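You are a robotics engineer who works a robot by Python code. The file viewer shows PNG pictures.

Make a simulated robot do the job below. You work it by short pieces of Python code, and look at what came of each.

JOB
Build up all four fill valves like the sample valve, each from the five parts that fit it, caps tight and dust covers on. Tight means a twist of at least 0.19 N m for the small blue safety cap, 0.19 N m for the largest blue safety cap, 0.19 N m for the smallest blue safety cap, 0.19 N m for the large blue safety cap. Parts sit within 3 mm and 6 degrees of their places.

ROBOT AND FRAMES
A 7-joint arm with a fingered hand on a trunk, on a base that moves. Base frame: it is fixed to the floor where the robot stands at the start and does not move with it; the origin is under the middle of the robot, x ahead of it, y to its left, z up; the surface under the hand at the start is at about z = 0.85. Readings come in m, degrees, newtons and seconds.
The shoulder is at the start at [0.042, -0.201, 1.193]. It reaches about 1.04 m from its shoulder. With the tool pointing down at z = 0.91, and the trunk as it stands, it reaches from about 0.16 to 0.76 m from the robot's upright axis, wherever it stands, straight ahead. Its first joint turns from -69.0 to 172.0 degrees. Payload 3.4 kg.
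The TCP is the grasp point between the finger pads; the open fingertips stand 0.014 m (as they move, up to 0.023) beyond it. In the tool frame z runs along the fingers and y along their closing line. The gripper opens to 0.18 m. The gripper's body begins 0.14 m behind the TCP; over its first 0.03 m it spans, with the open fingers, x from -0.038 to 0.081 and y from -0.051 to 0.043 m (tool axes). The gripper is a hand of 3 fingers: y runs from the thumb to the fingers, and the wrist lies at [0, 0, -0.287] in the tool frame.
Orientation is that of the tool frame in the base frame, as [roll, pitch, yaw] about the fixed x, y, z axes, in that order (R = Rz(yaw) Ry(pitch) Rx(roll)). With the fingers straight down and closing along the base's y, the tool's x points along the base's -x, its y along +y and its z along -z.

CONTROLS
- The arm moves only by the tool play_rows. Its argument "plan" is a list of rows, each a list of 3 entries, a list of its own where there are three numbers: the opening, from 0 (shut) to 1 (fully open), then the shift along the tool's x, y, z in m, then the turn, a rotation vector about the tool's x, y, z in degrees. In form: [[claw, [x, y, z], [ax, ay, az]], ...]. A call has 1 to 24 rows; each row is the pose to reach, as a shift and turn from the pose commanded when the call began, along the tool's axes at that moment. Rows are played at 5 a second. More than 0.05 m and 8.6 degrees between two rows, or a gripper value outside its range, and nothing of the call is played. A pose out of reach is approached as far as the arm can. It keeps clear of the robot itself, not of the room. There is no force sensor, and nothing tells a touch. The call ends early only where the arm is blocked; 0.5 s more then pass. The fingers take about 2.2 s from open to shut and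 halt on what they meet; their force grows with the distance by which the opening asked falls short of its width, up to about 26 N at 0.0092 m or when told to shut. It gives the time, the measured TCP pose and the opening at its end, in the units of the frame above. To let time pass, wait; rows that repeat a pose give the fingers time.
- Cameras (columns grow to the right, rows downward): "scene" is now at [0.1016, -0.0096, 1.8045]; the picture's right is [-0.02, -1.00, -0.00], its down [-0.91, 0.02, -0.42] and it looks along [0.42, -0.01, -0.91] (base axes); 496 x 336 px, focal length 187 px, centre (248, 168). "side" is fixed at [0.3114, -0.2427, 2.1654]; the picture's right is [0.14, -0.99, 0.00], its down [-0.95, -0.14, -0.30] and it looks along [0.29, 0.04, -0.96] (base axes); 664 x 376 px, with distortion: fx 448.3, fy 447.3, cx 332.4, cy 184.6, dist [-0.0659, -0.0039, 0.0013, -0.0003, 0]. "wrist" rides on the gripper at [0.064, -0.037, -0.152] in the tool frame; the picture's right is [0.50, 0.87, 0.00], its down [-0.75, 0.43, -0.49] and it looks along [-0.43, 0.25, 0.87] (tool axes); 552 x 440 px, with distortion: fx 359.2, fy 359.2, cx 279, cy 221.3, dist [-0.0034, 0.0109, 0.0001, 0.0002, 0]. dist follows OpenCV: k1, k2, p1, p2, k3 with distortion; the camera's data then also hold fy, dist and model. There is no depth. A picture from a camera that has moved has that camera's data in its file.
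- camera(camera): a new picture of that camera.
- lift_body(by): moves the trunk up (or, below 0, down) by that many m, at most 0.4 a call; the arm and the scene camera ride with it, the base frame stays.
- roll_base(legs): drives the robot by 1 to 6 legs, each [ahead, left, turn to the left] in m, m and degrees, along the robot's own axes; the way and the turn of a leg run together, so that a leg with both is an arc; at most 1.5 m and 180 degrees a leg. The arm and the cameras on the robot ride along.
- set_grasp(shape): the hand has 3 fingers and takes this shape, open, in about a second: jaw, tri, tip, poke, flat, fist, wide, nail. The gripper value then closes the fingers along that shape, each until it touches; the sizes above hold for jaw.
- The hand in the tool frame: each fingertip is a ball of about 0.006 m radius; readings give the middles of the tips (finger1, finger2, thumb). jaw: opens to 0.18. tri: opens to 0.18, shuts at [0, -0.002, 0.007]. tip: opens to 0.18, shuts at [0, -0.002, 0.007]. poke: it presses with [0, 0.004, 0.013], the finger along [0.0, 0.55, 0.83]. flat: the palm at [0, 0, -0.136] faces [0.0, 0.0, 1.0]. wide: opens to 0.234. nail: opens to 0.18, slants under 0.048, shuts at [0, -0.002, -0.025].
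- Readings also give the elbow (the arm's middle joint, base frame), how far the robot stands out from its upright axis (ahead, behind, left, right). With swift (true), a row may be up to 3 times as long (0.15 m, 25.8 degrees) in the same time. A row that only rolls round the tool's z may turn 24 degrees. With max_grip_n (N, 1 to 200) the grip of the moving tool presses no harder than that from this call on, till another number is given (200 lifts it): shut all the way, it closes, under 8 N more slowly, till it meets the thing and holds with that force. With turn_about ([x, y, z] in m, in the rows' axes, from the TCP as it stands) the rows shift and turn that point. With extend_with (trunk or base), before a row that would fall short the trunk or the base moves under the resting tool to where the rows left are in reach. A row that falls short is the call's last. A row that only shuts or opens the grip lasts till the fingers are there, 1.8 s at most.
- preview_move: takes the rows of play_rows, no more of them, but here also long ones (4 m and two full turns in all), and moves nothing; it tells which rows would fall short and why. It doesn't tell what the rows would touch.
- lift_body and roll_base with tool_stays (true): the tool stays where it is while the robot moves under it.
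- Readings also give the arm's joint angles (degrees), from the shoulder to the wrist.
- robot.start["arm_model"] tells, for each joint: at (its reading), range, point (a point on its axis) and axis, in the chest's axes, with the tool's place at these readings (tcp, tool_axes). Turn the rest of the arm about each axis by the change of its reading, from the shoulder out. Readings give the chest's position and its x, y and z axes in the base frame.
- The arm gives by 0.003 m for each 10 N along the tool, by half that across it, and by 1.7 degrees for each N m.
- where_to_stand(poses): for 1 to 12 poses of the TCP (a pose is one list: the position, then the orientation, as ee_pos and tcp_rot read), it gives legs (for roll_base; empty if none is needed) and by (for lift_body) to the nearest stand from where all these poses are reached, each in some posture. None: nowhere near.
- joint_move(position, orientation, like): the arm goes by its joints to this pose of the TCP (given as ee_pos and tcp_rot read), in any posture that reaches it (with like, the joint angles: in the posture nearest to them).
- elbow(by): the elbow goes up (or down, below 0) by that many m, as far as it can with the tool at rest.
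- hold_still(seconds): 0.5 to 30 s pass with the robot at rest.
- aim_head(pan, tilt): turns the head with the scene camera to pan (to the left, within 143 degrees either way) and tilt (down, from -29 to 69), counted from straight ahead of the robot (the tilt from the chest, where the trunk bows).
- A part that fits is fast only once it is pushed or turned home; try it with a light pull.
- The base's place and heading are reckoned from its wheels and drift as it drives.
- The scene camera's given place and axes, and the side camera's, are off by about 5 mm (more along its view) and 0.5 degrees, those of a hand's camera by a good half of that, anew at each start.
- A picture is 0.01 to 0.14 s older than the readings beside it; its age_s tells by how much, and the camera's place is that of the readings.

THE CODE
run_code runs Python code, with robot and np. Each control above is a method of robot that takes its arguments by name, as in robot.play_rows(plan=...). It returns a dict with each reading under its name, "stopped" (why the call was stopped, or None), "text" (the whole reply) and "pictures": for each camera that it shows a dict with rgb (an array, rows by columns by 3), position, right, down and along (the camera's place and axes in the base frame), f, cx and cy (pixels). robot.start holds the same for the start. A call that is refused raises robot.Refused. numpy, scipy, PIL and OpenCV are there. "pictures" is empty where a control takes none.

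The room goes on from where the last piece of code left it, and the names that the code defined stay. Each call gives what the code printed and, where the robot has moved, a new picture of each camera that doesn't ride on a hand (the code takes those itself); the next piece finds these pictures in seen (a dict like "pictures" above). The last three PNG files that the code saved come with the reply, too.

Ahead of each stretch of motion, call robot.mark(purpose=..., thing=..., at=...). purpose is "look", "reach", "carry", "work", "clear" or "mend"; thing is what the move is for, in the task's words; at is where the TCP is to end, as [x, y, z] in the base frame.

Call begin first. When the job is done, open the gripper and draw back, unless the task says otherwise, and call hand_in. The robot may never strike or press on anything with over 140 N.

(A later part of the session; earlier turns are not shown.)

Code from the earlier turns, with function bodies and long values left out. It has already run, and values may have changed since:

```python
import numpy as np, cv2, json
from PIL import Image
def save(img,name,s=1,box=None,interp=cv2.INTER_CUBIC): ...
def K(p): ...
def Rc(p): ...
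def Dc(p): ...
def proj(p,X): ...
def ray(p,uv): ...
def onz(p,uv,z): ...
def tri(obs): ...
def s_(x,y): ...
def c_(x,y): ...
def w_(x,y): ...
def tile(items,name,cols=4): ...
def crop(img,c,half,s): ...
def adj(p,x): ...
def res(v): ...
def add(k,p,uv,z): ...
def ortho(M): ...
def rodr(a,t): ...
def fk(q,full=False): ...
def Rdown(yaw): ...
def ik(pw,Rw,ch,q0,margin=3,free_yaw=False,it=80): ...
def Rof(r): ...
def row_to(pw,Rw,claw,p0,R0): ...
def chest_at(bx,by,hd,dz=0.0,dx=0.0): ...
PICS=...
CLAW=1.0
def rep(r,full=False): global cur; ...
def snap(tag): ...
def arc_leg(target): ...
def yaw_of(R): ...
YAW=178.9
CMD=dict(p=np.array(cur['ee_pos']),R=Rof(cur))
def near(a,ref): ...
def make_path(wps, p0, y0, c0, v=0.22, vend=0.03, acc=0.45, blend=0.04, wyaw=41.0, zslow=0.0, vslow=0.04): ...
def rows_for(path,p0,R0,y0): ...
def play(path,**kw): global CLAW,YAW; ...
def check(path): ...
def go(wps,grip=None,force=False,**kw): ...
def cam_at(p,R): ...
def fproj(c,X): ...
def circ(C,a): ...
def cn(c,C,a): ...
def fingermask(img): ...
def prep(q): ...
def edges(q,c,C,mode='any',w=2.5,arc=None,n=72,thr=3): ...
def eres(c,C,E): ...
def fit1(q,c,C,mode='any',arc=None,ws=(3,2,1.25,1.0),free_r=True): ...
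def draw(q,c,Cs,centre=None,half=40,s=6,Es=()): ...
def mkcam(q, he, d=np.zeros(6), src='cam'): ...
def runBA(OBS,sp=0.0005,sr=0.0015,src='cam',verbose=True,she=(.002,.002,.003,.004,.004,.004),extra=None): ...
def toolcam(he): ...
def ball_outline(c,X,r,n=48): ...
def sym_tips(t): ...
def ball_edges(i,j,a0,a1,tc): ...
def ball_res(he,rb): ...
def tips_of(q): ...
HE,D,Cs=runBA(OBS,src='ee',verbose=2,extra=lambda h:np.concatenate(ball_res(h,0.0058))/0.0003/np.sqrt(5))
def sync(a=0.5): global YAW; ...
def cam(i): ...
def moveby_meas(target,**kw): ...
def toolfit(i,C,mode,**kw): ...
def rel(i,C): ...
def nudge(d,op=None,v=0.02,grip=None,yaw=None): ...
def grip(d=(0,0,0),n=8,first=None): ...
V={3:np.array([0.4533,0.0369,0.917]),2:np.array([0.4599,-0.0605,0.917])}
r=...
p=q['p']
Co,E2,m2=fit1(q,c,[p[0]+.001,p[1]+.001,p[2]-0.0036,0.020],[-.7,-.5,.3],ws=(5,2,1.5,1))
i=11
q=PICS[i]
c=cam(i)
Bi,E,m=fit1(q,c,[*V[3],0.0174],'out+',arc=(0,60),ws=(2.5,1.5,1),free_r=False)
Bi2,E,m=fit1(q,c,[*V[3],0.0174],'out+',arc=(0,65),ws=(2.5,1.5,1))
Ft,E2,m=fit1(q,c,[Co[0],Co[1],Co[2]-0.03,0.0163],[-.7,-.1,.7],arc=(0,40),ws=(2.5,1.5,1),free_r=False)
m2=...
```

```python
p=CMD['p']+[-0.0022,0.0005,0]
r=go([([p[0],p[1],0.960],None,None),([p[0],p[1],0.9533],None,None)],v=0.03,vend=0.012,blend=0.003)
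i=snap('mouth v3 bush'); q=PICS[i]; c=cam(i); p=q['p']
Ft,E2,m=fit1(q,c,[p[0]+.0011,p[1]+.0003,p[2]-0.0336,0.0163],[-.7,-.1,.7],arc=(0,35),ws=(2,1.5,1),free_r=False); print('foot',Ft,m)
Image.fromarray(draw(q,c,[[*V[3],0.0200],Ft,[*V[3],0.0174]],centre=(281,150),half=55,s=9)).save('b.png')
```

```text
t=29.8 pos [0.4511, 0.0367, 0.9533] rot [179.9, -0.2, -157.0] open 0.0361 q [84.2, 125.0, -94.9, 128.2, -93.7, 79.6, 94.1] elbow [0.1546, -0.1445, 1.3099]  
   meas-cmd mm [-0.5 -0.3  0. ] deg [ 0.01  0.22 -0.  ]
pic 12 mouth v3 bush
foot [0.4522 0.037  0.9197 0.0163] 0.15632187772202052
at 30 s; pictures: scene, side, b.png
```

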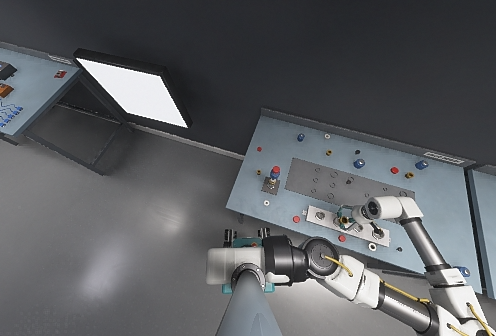

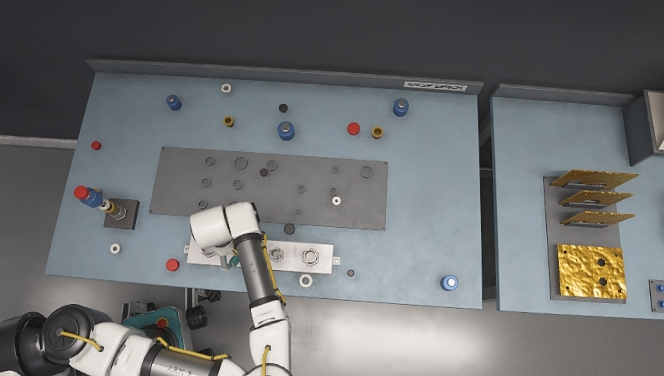

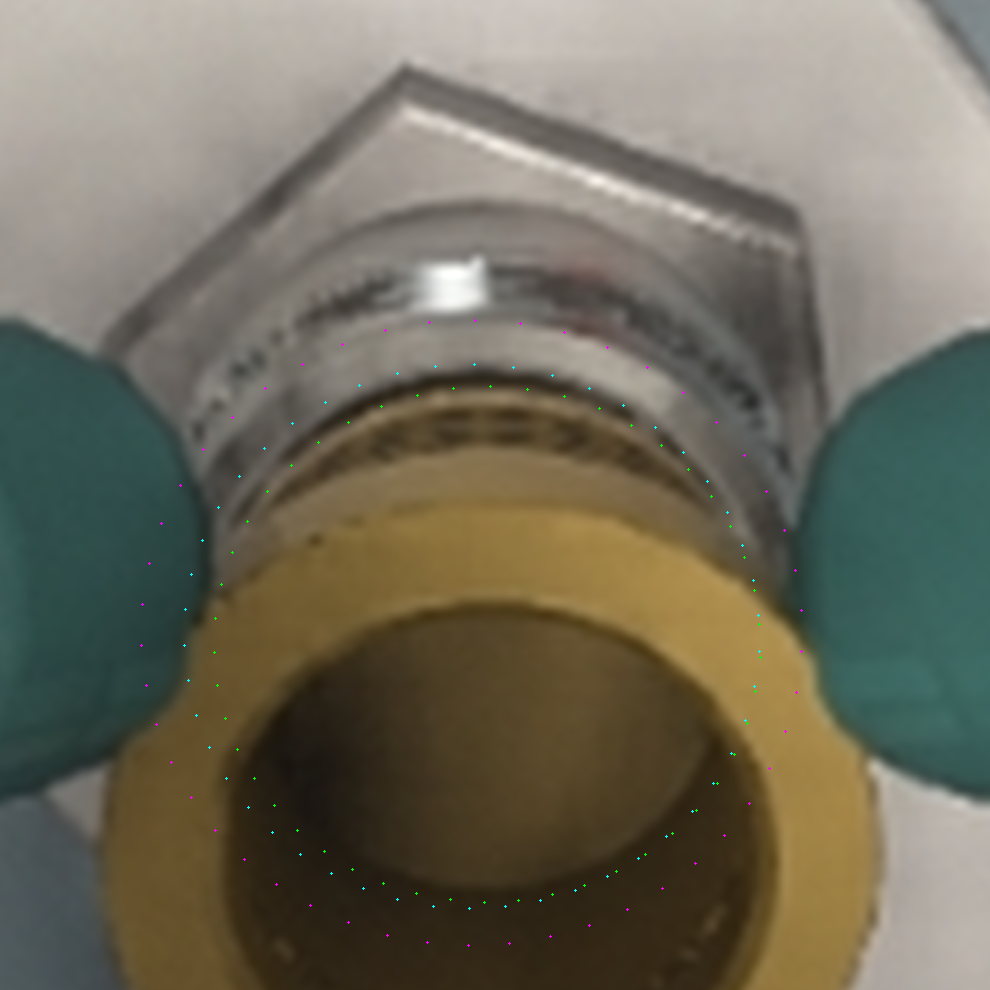

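```python
Bi,E,m=fit1(q,c,[*V[3],0.0174],'out+',arc=(0,50),ws=(1.5,1.25,1),free_r=False); print('bore',Bi,m)
Bo,E3,m=fit1(q,c,[*V[3],0.0200],'out-',arc=(0,45),ws=(1.5,1.25,1),free_r=False); print('outer',Bo,m)
def hexpts(C,ang): 
    a=np.radians(ang+60*np.arange(6)); return np.c_[C[0]+C[3]*np.cos(a),C[1]+C[3]*np.sin(a),np.full(6,C[2])]
print(onz(cam(11),(281-80+517/7,160-80+107/7),0.881),onz(cam(12),(281-55+406/9,150-55+63/9),0.881),onz(cam(3),(331-48+(983-676)/7,227-48+88/7),0.881))
print(onz(cam(11),(281-80+807/7,160-80+212/7),0.881),onz(cam(12),(281-55+798/9,150-55+209/9),0.881),onz(cam(3),(331-48+(1188-676)/7,227-48+161/7),0.881))
Image.fromarray(draw(q,c,[Bo,Ft,Bi],centre=(281,150),half=45,s=11,Es=[E,E3])).save('b.png')
```

```text
bore [0.4527 0.0376 0.917  0.0174] 0.15507891314566166
outer [0.453  0.0374 0.917  0.02  ] 0.16672779495688325
[0.4417 0.0121 0.881 ] [0.4405 0.0125 0.881 ] [0.4412 0.0126 0.881 ]
[0.4261 0.0353 0.881 ] [0.4251 0.0359 0.881 ] [0.4256 0.0357 0.881 ]
at 30 s; pictures: b.png
```

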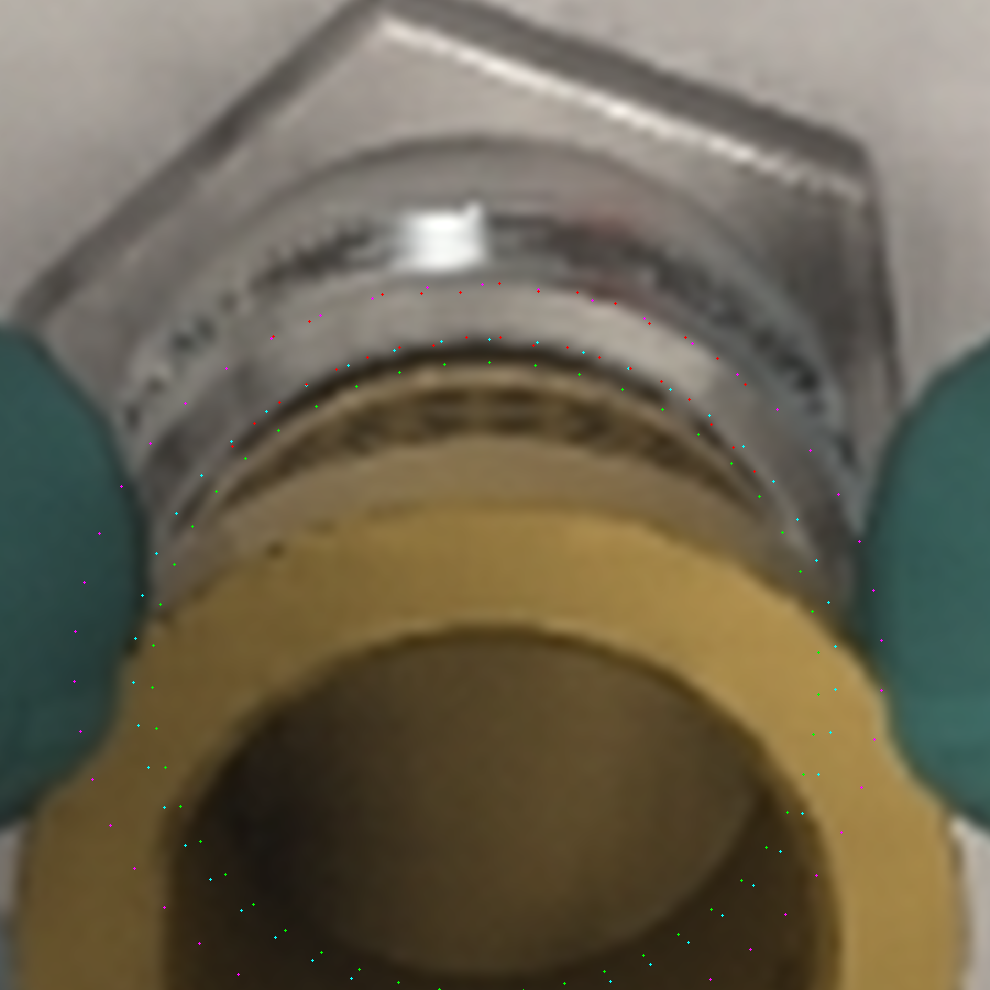

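```python
p=CMD['p']+[0.0003,0.0003,0]
r=go([([p[0],p[1],0.9283],None,None)],v=0.035,vend=0.012)
i=snap('in v3 bush'); q=PICS[i]; c=cam(i); p=q['p']; print(r['fingertips'])
tile([crop(PICS[j]['pic']['rgb'],(281,170),66,5) for j in (12,13)],'a.png',2)
```

```text
t=31.0 pos [0.4513, 0.0376, 0.9294] rot [-180.0, -0.1, -157.0] open 0.0367 q [84.1, 124.1, -98.9, 127.8, -96.3, 76.3, 94.9] elbow [0.1592, -0.1454, 1.3081]  
   meas-cmd mm [-0.6  0.3  1.1] deg [-0.04  0.09  0.  ]
pic 13 in v3 bush
[[0.0195, 0.0104, 0.007], [-0.0207, 0.0122, 0.0069], [0.0, -0.0241, 0.0068]]
at 31 s; pictures: scene, side, a.png
```

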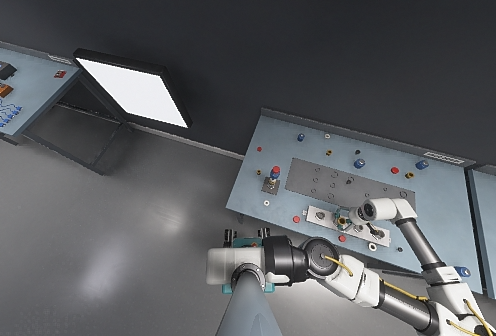

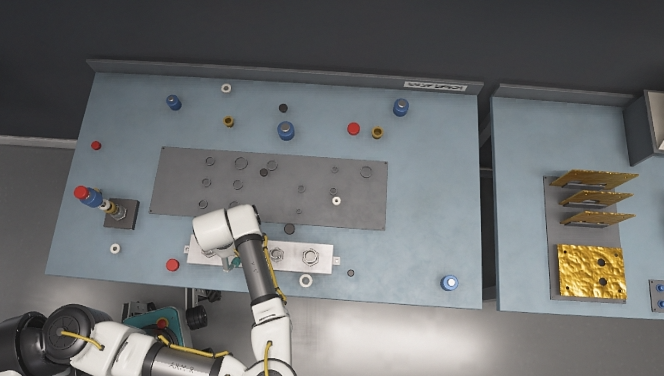

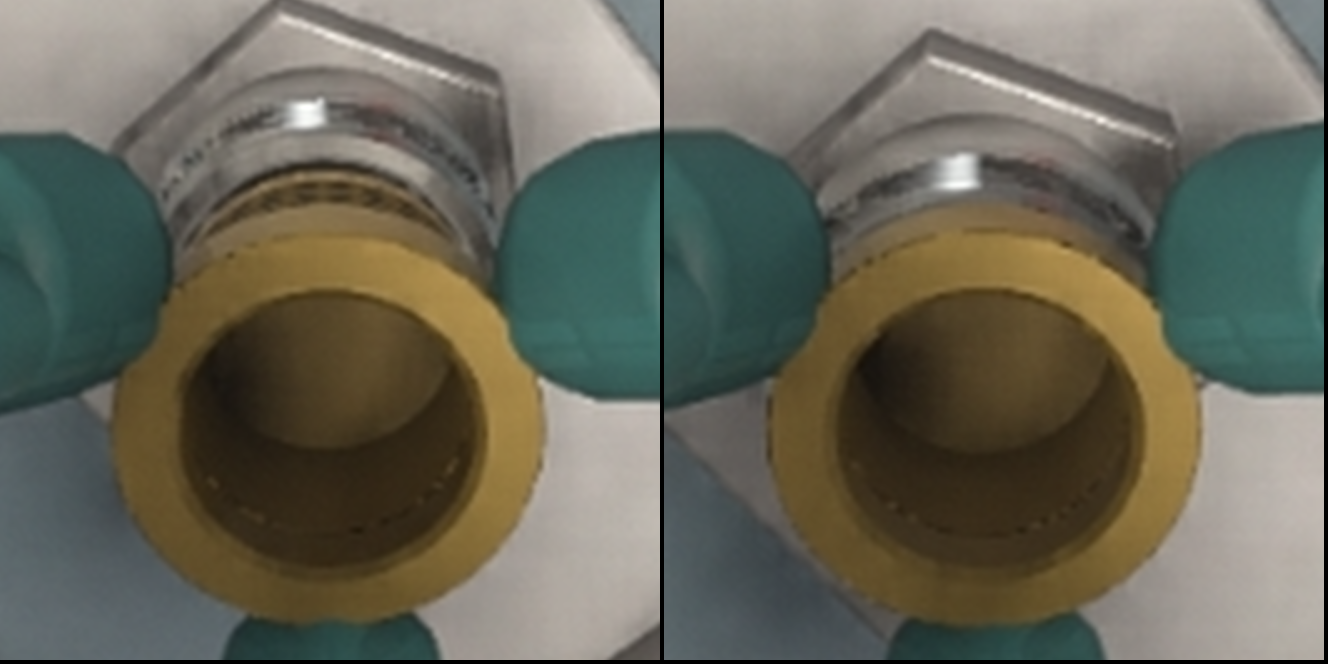

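```python
def loc(name,obs,z,r_,mode,arc=None,ws=(3,2,1.25,1)):
    out=[]
    for i,uv in obs.items():
        c=cam(i); X=onz(c,w_(*uv),z); C,E,m=fit1(PICS[i],c,[*X,r_],mode,arc=arc,ws=ws); out.append(C); print(name,i,C,len(E[0]),round(m,2))
        im=draw(PICS[i],c,[C],half=max(16,1.5*abs(fproj(c,circ(C,np.arange(8)*.785))-fproj(c,C[:3])).max()),s=8); IMS.append(cv2.resize(im,(280,280),interpolation=cv2.INTER_AREA))
    return np.mean(out,0)
IMS=[]
L1={}
L1['ringA']=loc('ringA',{2:(754,145)},0.8682,0.019,'out-')
L1['ringA_i']=loc('ringA_i',{2:(754,145)},0.8682,0.0105,'out+')
L1['ringB']=loc('ringB',{2:(437,481)},0.8712,0.0125,'out-')
L1['ringD']=loc('ringD',{4:(504,771),5:(897,398)},0.8682,0.0145,'out-')
print(tri([(cam(2),w_(709,437)),(cam(3),w_(325,334)),(cam(11),w_(101,131))]))
print(tri([(cam(2),w_(704,679)),(cam(3),w_(245,654))]))
L1['pinB']=loc('pinB',{2:(709,437),3:(325,334),11:(101,131)},0.88,0.015,'any',arc=(180,100))
L1['pinA']=loc('pinA',{2:(704,679),3:(245,654)},0.883,0.012,'any',arc=(180,100))
L1['pinC']=loc('pinC',{2:(484,85)},0.88,0.012,'out+')
L1['bushD']=loc('bushD',{5:(654,642),6:(829,721)},0.8832,0.0135,'any',arc=(180,100))
L1['bushB']=loc('bushB',{2:(738,850)},0.8832,0.0155,'any',arc=(180,100))
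L1['b4']=loc('b4',{4:(574,373),11:(752,520)},0.917,0.016,'any',arc=(180,100))
L1['b1']=loc('b1',{2:(683,286),3:(295,42)},0.917,0.018,'any',arc=(180,100))
print('block corners',onz(cam(2),w_(601,125),0.881),onz(cam(2),w_(529,288),0.881),onz(cam(4),w_(452,452),0.881),onz(cam(4),w_(638,484),0.881))
tile(IMS,'a.png',5)
```

```text
ringA 2 [ 0.4007 -0.1535  0.8682  0.0184] 72 0.14
ringA_i 2 [ 0.4006 -0.1538  0.8682  0.0104] 72 0.16
ringB 2 [ 0.6488 -0.2077  0.8712  0.0126] 72 0.14
ringD 4 [0.4107 0.4217 0.8682 0.0146] 72 0.15
ringD 5 [0.4106 0.422  0.8682 0.0146] 72 0.15
(array([ 0.541 , -0.0839,  0.8776]), [array([-0.1,  0.9]), array([ 0.2, -0.7]), array([ 0.6, -0.5])])
(array([0.7004, 0.022 , 0.8826]), [array([0., 0.]), array([ 0. , -0.1])])
pinB 2 [ 0.5406 -0.0844  0.88    0.0159] 40 0.15
pinB 3 [ 0.5405 -0.0836  0.88    0.0159] 38 0.14
pinB 11 [ 0.5411 -0.083   0.88    0.0157] 39 0.16
pinA 2 [0.7023 0.0236 0.883  0.0119] 40 0.07
pinA 3 [0.7031 0.0237 0.883  0.0118] 40 0.16
pinC 2 [ 0.4392 -0.2779  0.88    0.0099] 72 0.13
bushD 5 [0.5673 0.5264 0.8832 0.0138] 40 0.16
bushD 6 [0.5671 0.527  0.8832 0.0139] 40 0.13
bushB 2 [0.8554 0.1608 0.8832 0.0131] 32 0.18
b4 4 [0.4473 0.1343 0.917  0.0168] 39 0.09
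b4 11 [0.4471 0.134  0.917  0.0166] 40 0.15
b1 2 [ 0.4665 -0.1599  0.917   0.017 ] 37 0.31
b1 3 [ 0.4645 -0.1595  0.917   0.018 ] 21 0.16
block corners [ 0.4275 -0.2235  0.881 ] [ 0.5114 -0.2166  0.881 ] [0.4836 0.1991 0.881 ] [0.4006 0.1938 0.881 ]
at 31 s; pictures: a.png
```

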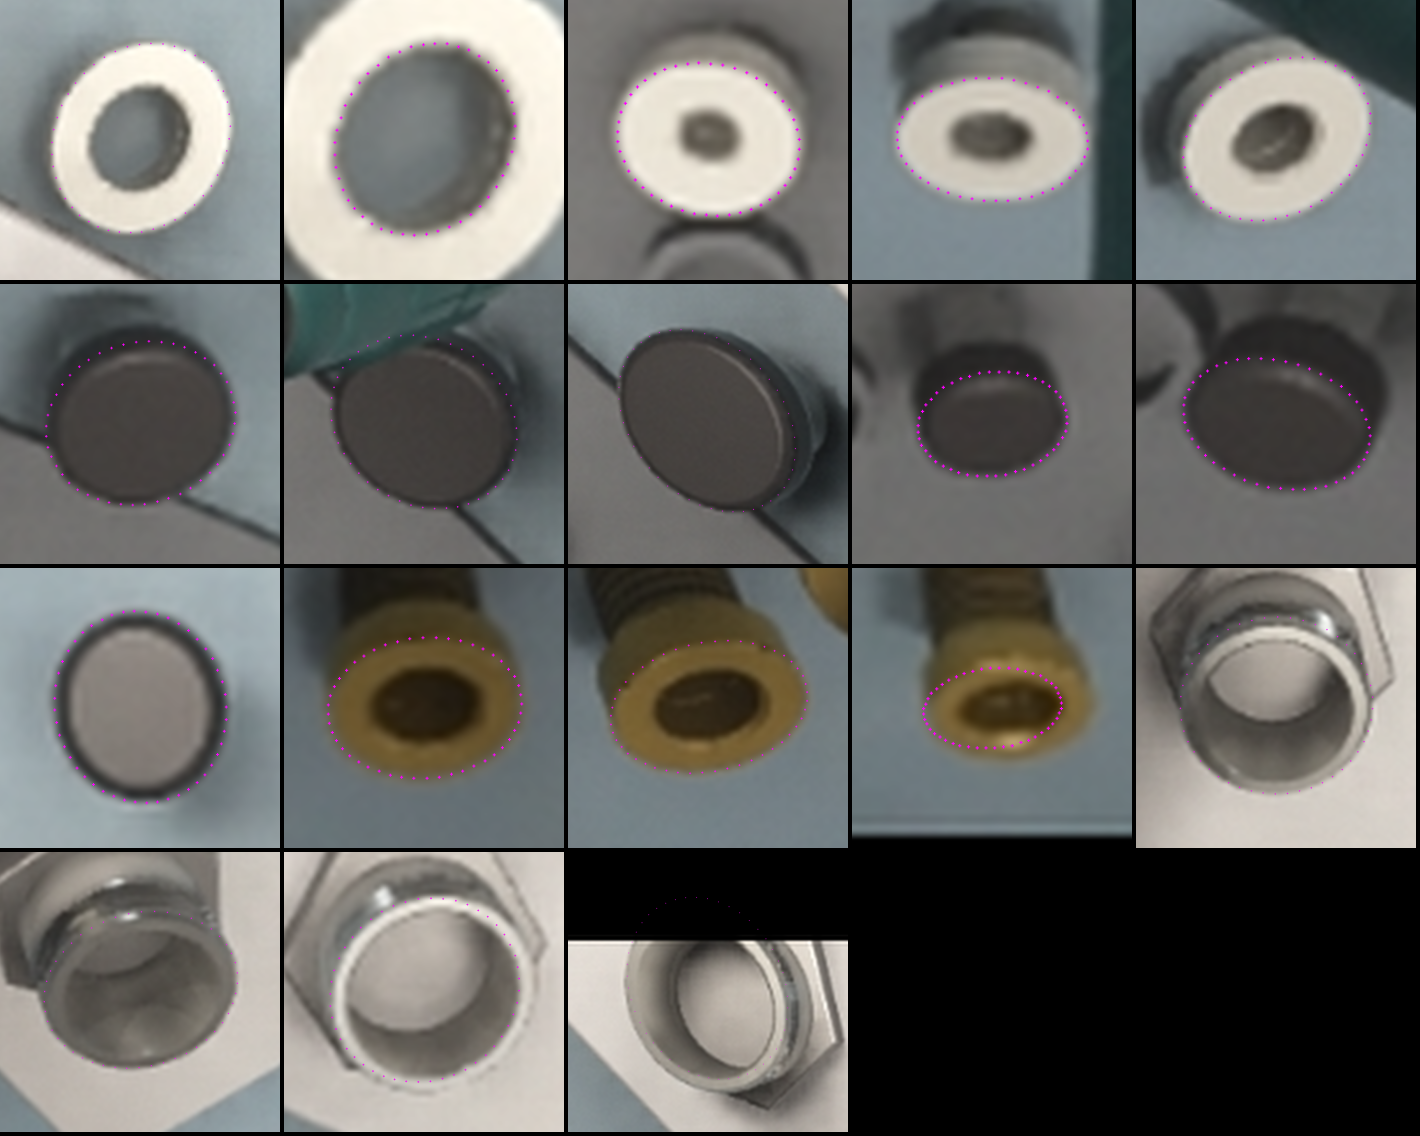

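```python
tc=toolcam(HE)
def onfinger(uv,az,off=0.0):
    e=np.array([np.cos(np.radians(az)),np.sin(np.radians(az)),0]); n=np.array([-e[1],e[0],0])
    s=np.sign(tc['position']@n); d=ray(tc,w_(*uv))[0]; t=(s*off-tc['position']@n)/(d@n); X=tc['position']+t*d
    return np.round([X@e*1e3,X[2]*1e3],1)
for i,pd,pk in [(3,(937,224),None),(5,(846,258),(1074,343)),(6,(837,263),(1068,346)),(11,(784,290),(1002,364))]:
    print(i,PICS[i]['op'],'tip r',np.linalg.norm(PICS[i]['tips'][0,:2]),'distal pin',onfinger(pd,30,0.008),'knuckle',onfinger(pk,30,0.009) if pk else None)
print('open',onfinger((1075,167),30,0.008))
q=PICS[11]; im=cv2.resize(q['pic']['rgb'],None,fx=5,fy=5,interpolation=cv2.INTER_CUBIC).copy()
e=np.array([np.cos(np.radians(30)),np.sin(np.radians(30)),0])
for rr in np.arange(0.02,0.081,0.01):
    for zz in np.arange(-0.06,0.011,0.01):
        u=(fproj(tc,e*rr+[0,0,zz])[0]+.5)*5; cv2.circle(im,tuple(int(a) for a in u),3,(255,0,255),-1)
        cv2.putText(im,'%d,%d'%(round(rr*1e3),round(zz*1e3)),(int(u[0])+3,int(u[1])-3),0,0.4,(255,255,0),1)
Image.fromarray(im[550:1300,1450:2760]).save('a.png')
```

```text
3 0.0988 tip r 0.05657746901373373 distal pin [ 72.8 -31.7] knuckle None
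5 0.0617 tip r 0.036802309710125526 distal pin [ 59.4 -27.1] knuckle [ 66.8 -77.2]
6 0.0579 tip r 0.03500471396826433 distal pin [ 57.8 -27.3] knuckle [ 66.1 -77.3]
11 0.0361 tip r 0.023132660893204655 distal pin [ 48.3 -27.2] knuckle [ 60.4 -75.4]
open [ 91.1 -35.9]
at 31 s; pictures: a.png
```

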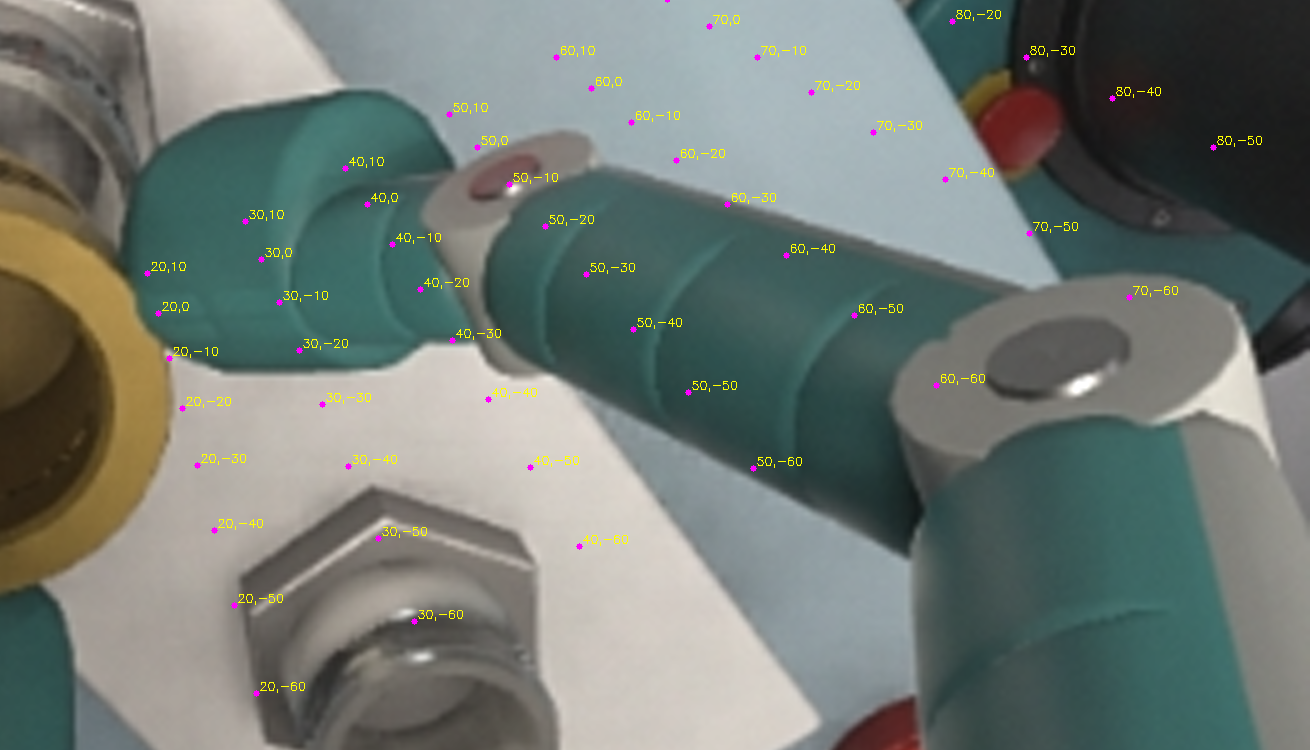

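```python
def leave(op,wps,purpose,thing,at,up=0.03,marks=None,**kw):
    # open the fingers, rise, and flow on to the next place in one go
    global CLAW
    p=CMD['p'].copy(); first=np.r_[p,YAW,op/0.18]
    path=make_path(wps,p,YAW,op/0.18,**kw)
    t=check(path)
    if not t.startswith('every row'): raise RuntimeError(t)
    robot.mark(purpose='clear',thing=marks or 'part just set',at=[float(p[0]),float(p[1]),float(p[2]+up)])
    play(first[None])
    robot.mark(purpose=purpose,thing=thing,at=[float(a) for a in at])
    return play(path)
V[4]=np.array([0.4472,0.1342,0.917]); V[1]=np.array([0.4655,-0.159,0.917])
nb=np.array([np.cos(np.radians(3.7)),np.sin(np.radians(3.7)),0])
g=L1['ringA'][:3]-0.009*nb; g[2]=0.8682+0.003
p=CMD['p']
r=leave(0.052,[([p[0],p[1],0.975],None,None),([g[0],g[1],0.965],213.7,None),([g[0],g[1],0.903],None,None)],'reach','largest white seat',g,marks='largest brass strainer',blend=[0.025,0.04],zslow=0.012,vslow=0.03,vend=0.015)
i=snap('hover ringA'); q=PICS[i]; c=cam(i); print(r['fingertips'])
Co,E,m=fit1(q,c,L1['ringA'],'out-',ws=(5,2,1.5,1)); print(Co,m)
Ci,E,m=fit1(q,c,[*Co[:3],0.0104],'out+',ws=(2,1.5,1)); print(Ci,m)
save(q['pic']['rgb'],'a.png',2)
Image.fromarray(draw(q,c,[Co,Ci,[Co[0],Co[1],Co[2]-0.008,Co[3]],[Co[0],Co[1],0.854,0.0104]],half=70,s=7)).save('b.png')
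```

```text
t=32.2 pos [0.4491, 0.0383, 0.9286] rot [179.9, -0.2, -157.0] open 0.0527 q [84.0, 124.0, -98.9, 127.7, -96.2, 76.3, 94.9] elbow [0.1605, -0.1461, 1.3067]  
   meas-cmd mm [-2.8  1.   0.3] deg [ 0.01  0.22 -0.  ]
t=35.1 pos [0.388, -0.1556, 0.9036] rot [179.7, -0.2, -146.6] open 0.053 q [89.5, 141.2, -105.3, 106.5, -93.9, 74.4, 45.9] elbow [0.046, -0.1175, 1.2947]  
   meas-cmd mm [-3.7 -1.5  0.6] deg [ 0.14  0.33 -0.3 ]
pic 14 hover ringA
[[0.0278, 0.016, 0.0068], [-0.0278, 0.0155, 0.0067], [0.0002, -0.0315, 0.0069]]
[ 0.3996 -0.1544  0.8682  0.0184] 0.18261651350789426
[ 0.3993 -0.1548  0.8682  0.0104] 0.2513020512252838
at 35 s; pictures: scene, side, a.png, b.png
```

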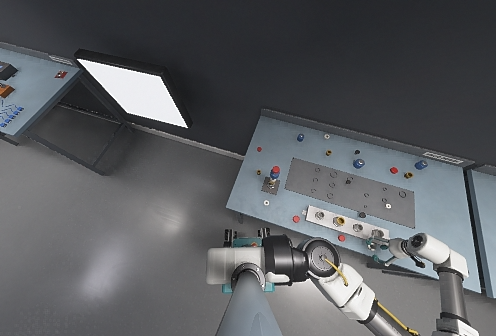

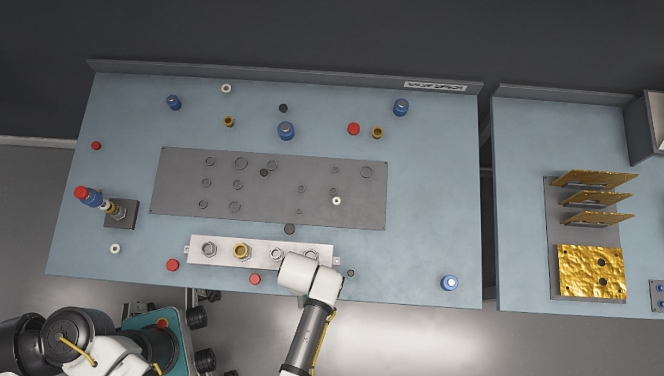

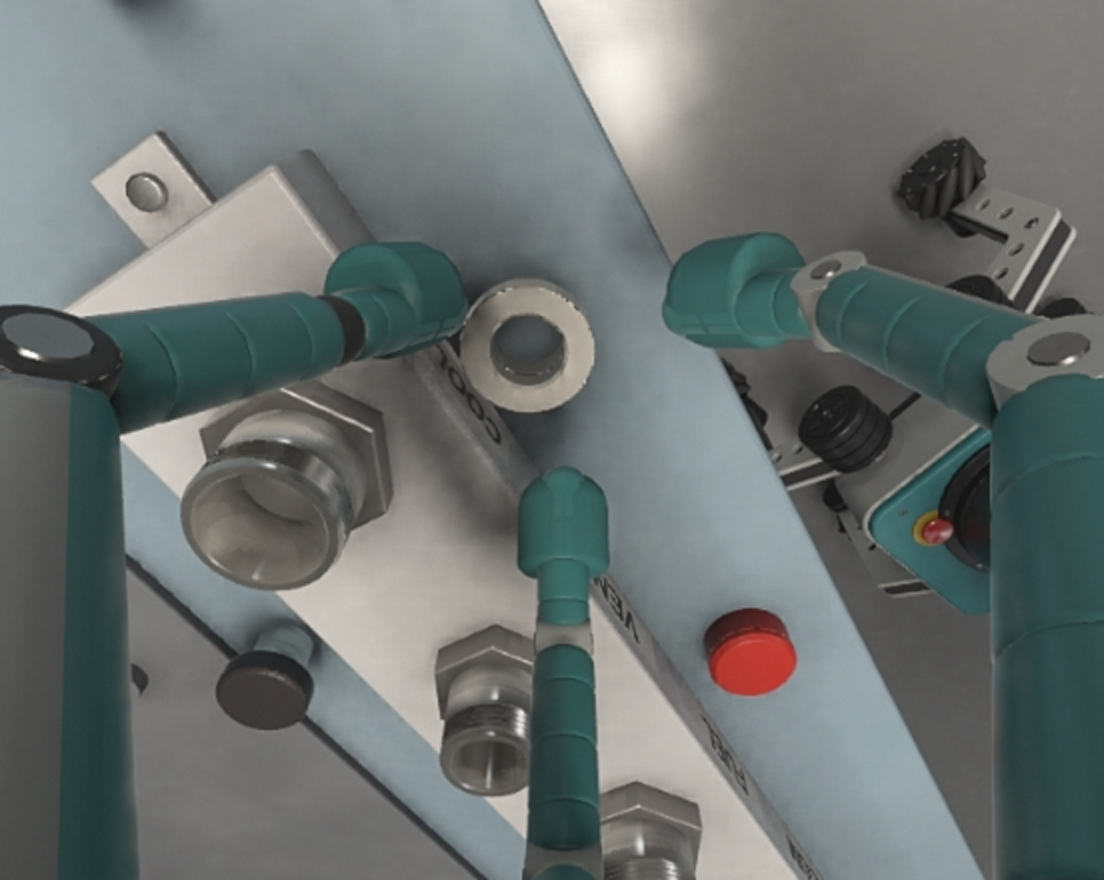

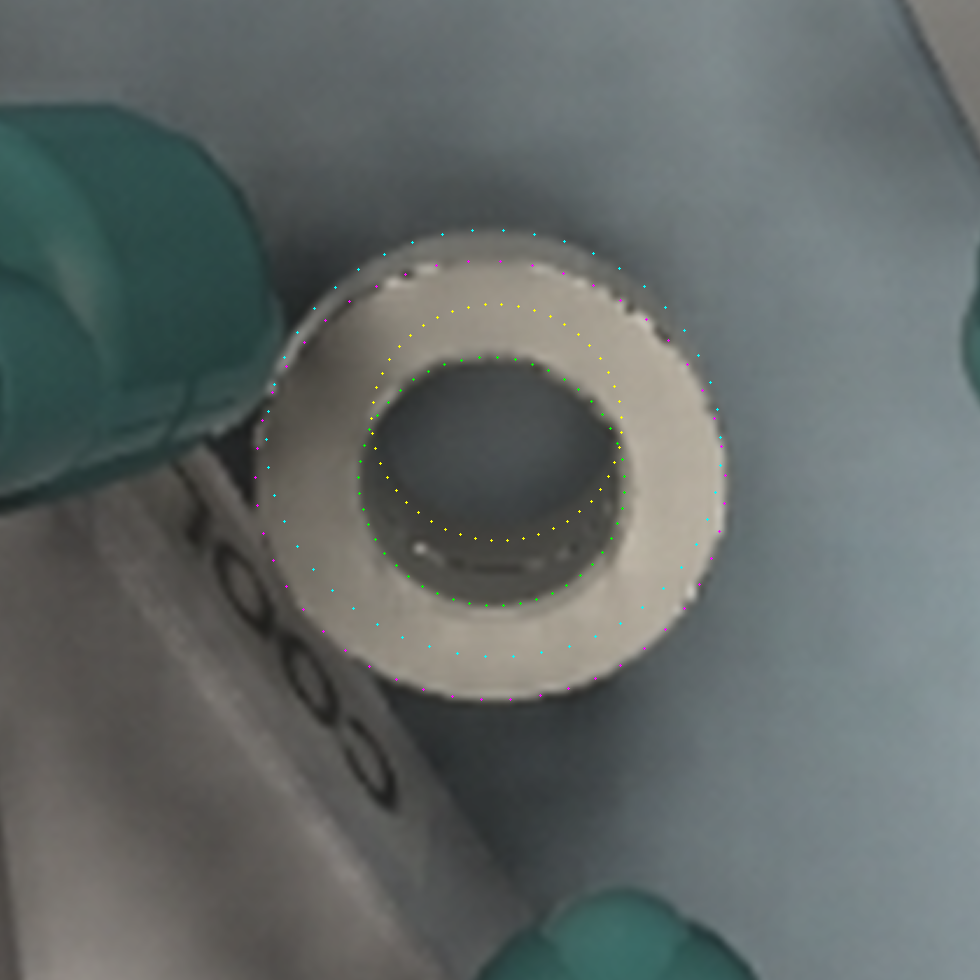

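```python
print(onz(c,w_(272,168),0.881),onz(c,w_(308,150),0.854))
p=CMD['p']+[0.0016,0.0004,0]
r=go([([p[0],p[1],0.892],None,None),([p[0],p[1],0.8708],None,None)],v=0.05,vend=0.012,blend=0.005)
i=snap('at ringA'); q=PICS[i]; c=cam(i); print(r['fingertips'])
Co,E,m=fit1(q,c,Co,'out-',ws=(4,2,1.5,1)); print(Co,m,rel(i,Co)*1e3)
save(q['pic']['rgb'],'a.png',4,(130,70,430,330))
```

```text
[ 0.4274 -0.2238  0.881 ] [ 0.4273 -0.224   0.854 ]
t=36.3 pos [0.3926, -0.1532, 0.8711] rot [179.7, -0.2, -146.6] open 0.053 q [90.8, 139.5, -110.1, 104.7, -95.5, 70.7, 46.4] elbow [0.0555, -0.1217, 1.2852]  
   meas-cmd mm [-0.7  0.5  0.3] deg [ 0.14  0.33 -0.3 ]
pic 15 at ringA
[[0.0278, 0.016, 0.0068], [-0.0278, 0.0155, 0.0067], [0.0002, -0.0315, 0.0069]]
[ 0.4009 -0.1528  0.8682  0.0183] 0.21472455016381772 [ 8.3072  0.4271 -2.9   ]
at 36 s; pictures: scene, side, a.png
```

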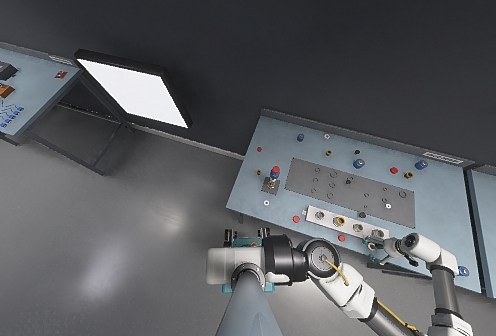

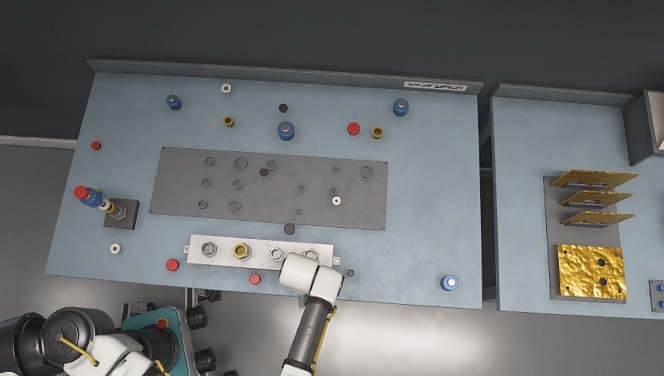

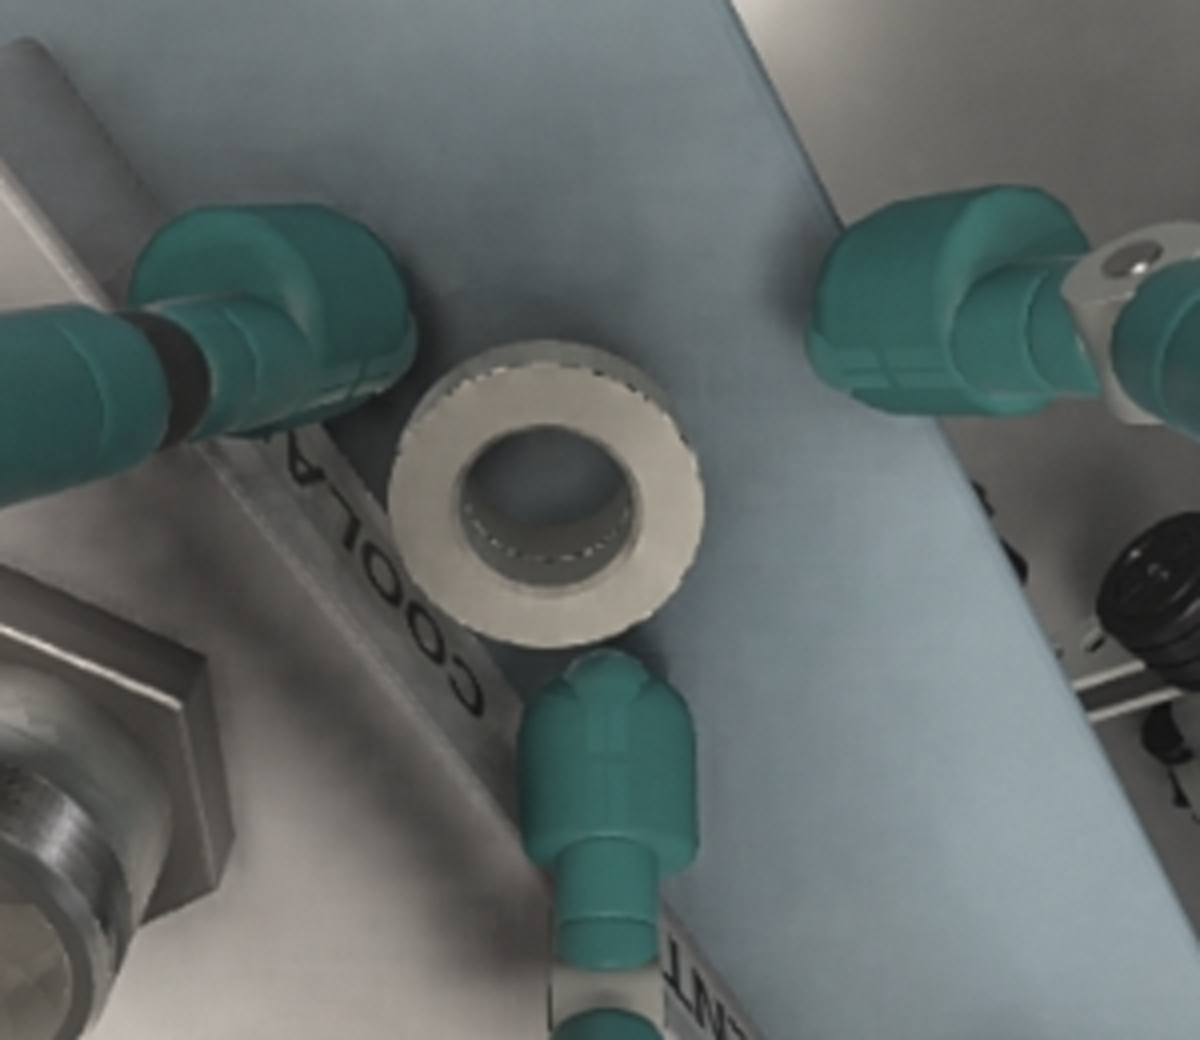

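```python
r=grip(n=6); print(r['fingertips'])
i=snap('grip ringA'); q=PICS[i]; c=cam(i)
Co2,E,m=fit1(q,c,Co,'out-',ws=(12,6,3,1.5,1)); print(Co2,m,rel(i,Co2)*1e3)
save(q['pic']['rgb'],'a.png',4,(130,70,430,330))
```

```text
t=37.5 pos [0.3924, -0.1531, 0.871] rot [179.7, -0.1, -146.6] open 0.0389 q [90.8, 139.5, -110.1, 104.7, -95.6, 70.6, 46.4] elbow [0.0555, -0.1217, 1.2852]  
   meas-cmd mm [-0.9  0.6  0.2] deg [ 0.19  0.25 -0.3 ]
[[0.0168, 0.0095, 0.007], [-0.0216, 0.0128, 0.0069], [0.0001, -0.0283, 0.0073]]
pic 16 grip ringA
[ 0.4004 -0.1537  0.8682  0.0184] 0.2727375125051474 [ 7.9931 -0.6262 -2.8   ]
at 38 s; pictures: scene, side, a.png
```

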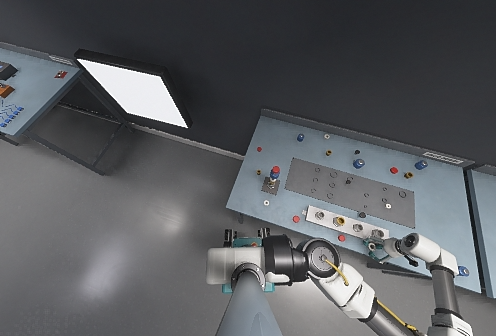

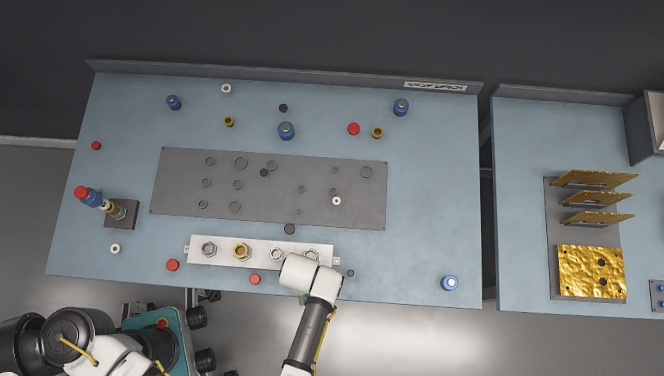

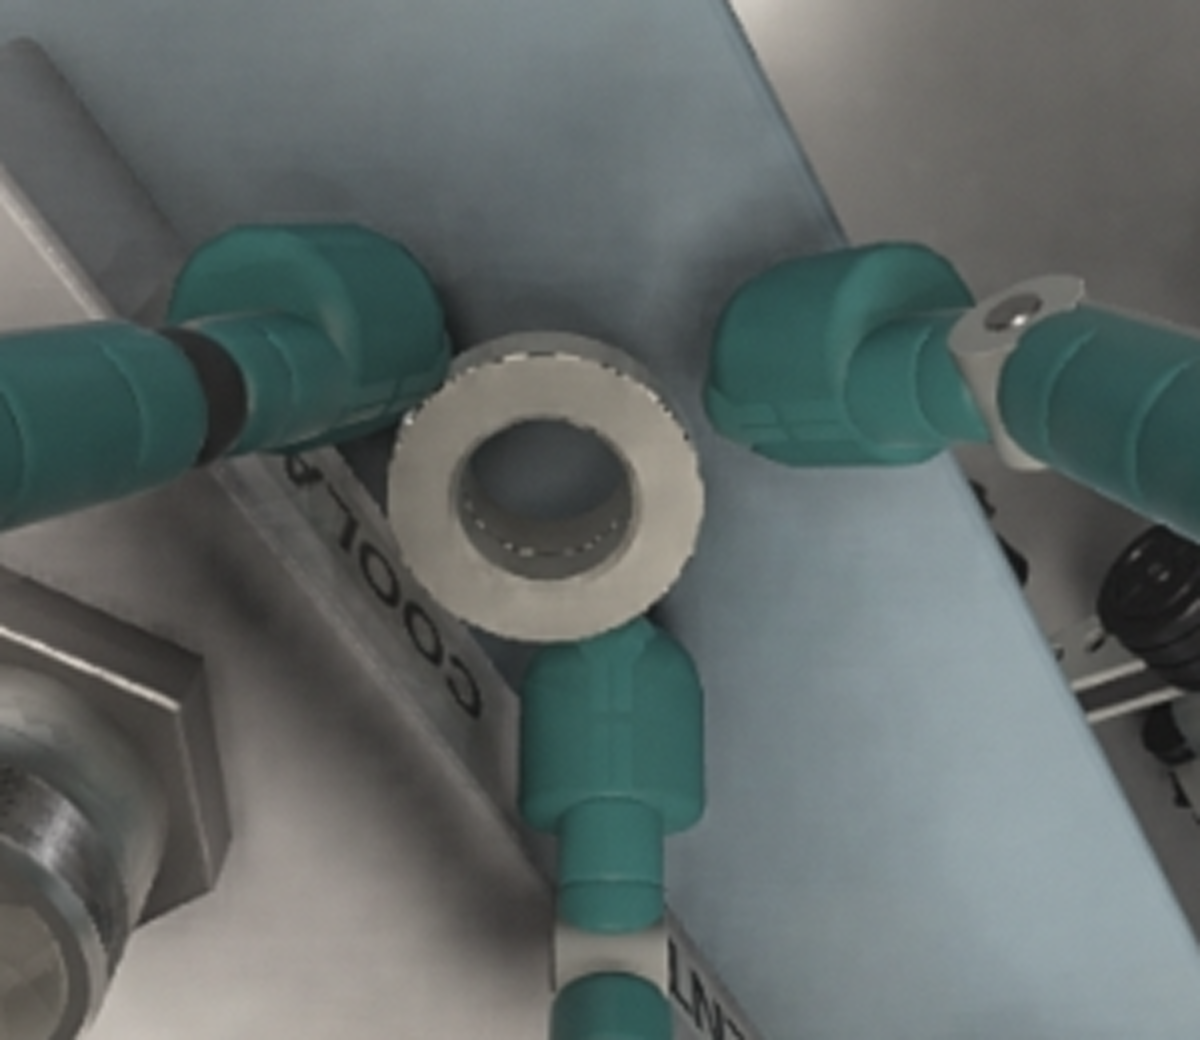

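```python
r=grip(n=12); print(r['fingertips'])
i=snap('grip ringA 2'); q=PICS[i]; c=cam(i)
Co2,E,m=fit1(q,c,Co2,'out-',ws=(12,6,3,1.5,1)); print(Co2,m,rel(i,Co2)*1e3)
save(q['pic']['rgb'],'a.png',4,(130,70,430,330))
```

```text
t=38.4 pos [0.3924, -0.153, 0.8711] rot [179.7, -0.1, -146.6] open 0.0347 q [90.8, 139.5, -110.1, 104.7, -95.6, 70.7, 46.4] elbow [0.0555, -0.1217, 1.2852]  
   meas-cmd mm [-0.9  0.7  0.3] deg [ 0.19  0.25 -0.3 ]
[[0.0097, 0.006, 0.0071], [-0.0237, 0.0131, 0.0066], [0.0001, -0.0283, 0.0073]]
pic 17 grip ringA 2
[ 0.4031 -0.1535  0.8682  0.0183] 0.21367042997367244 [10.7422 -0.4883 -2.9   ]
at 38 s; pictures: scene, side, a.png
```

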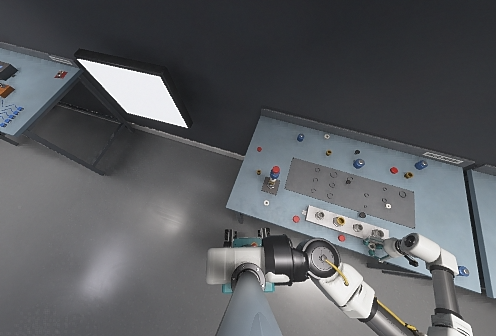

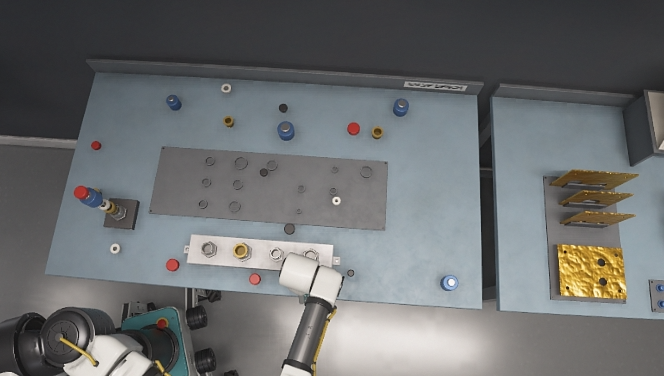

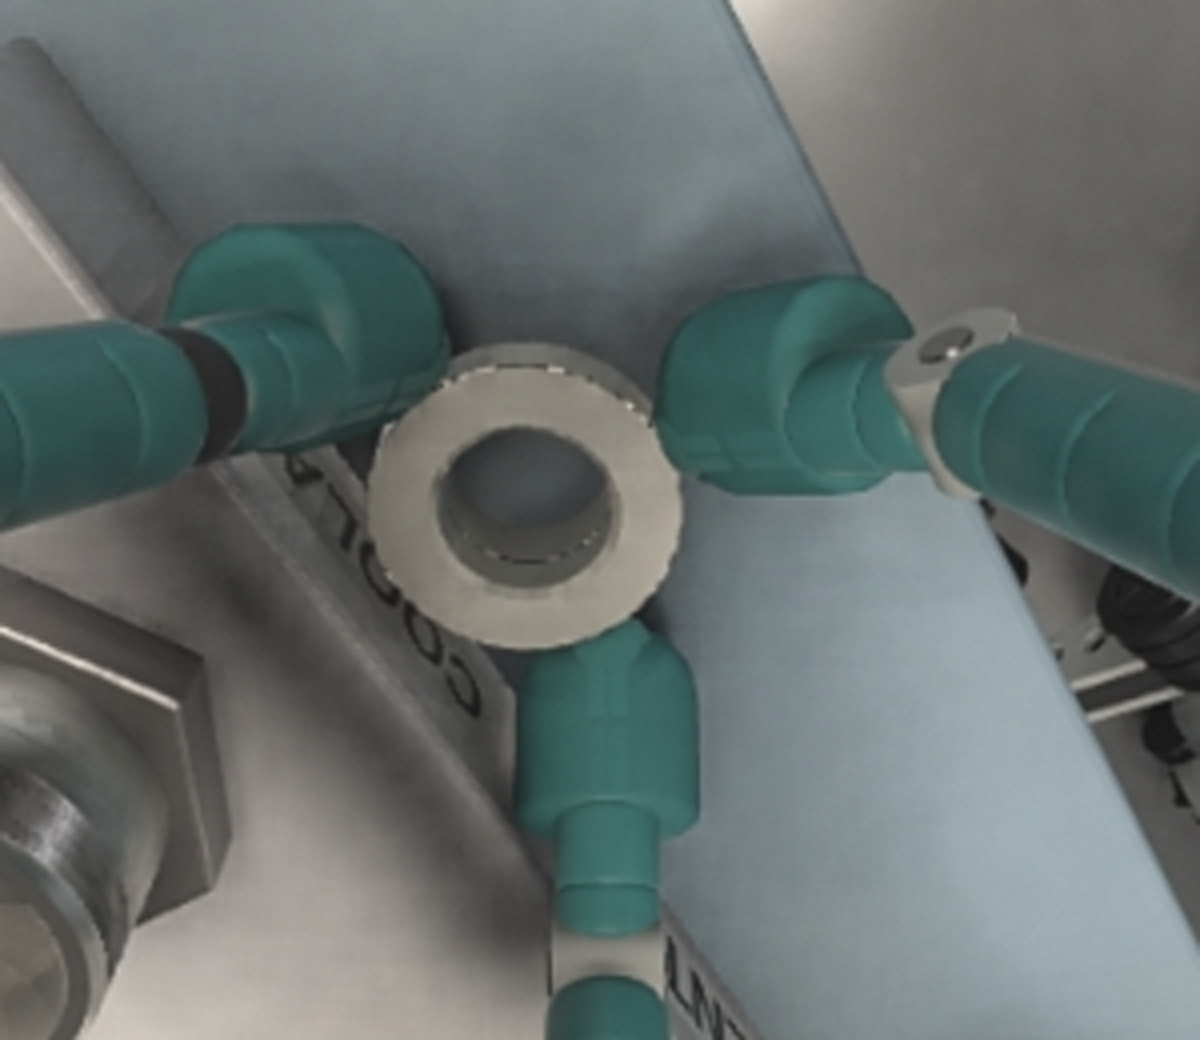

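```python
robot.mark(purpose='carry',thing='largest white seat',at=[0.4425,0.037,0.936])
p=CMD['p']
r=go([([p[0]-0.003,p[1],0.878],None,None),([p[0]-0.005,p[1]+0.004,0.895],None,None)],v=0.06,blend=0.005); print(r['fingertips'])
i=snap('lift ringA'); q=PICS[i]; c=cam(i); p=q['p']
Co3,E,m=fit1(q,c,[p[0]+0.0107,p[1]-0.0005,p[2]-0.0029,0.0184],'any',ws=(4,3,1.5,1)); print(Co3,m,rel(i,Co3)*1e3)
tile([crop(PICS[j]['pic']['rgb'],(270,190),66,5) for j in (17,18)],'a.png',2)
```

```text
t=39.5 pos [0.3872, -0.1473, 0.8967] rot [179.8, -0.1, -146.6] open 0.0344 q [88.7, 141.3, -105.9, 107.3, -93.9, 73.1, 46.5] elbow [0.0464, -0.1193, 1.2925]  
   meas-cmd mm [-1.1  2.4  1.7] deg [ 0.11  0.19 -0.3 ]
[[0.0084, 0.0061, 0.0057], [-0.021, 0.0128, 0.0076], [0.0006, -0.0264, 0.0077]]
pic 18 lift ringA
[ 0.3979 -0.1476  0.8938  0.0183] 0.2781385312782671 [10.7125 -0.2664 -2.9   ]
at 40 s; pictures: scene, side, a.png
```

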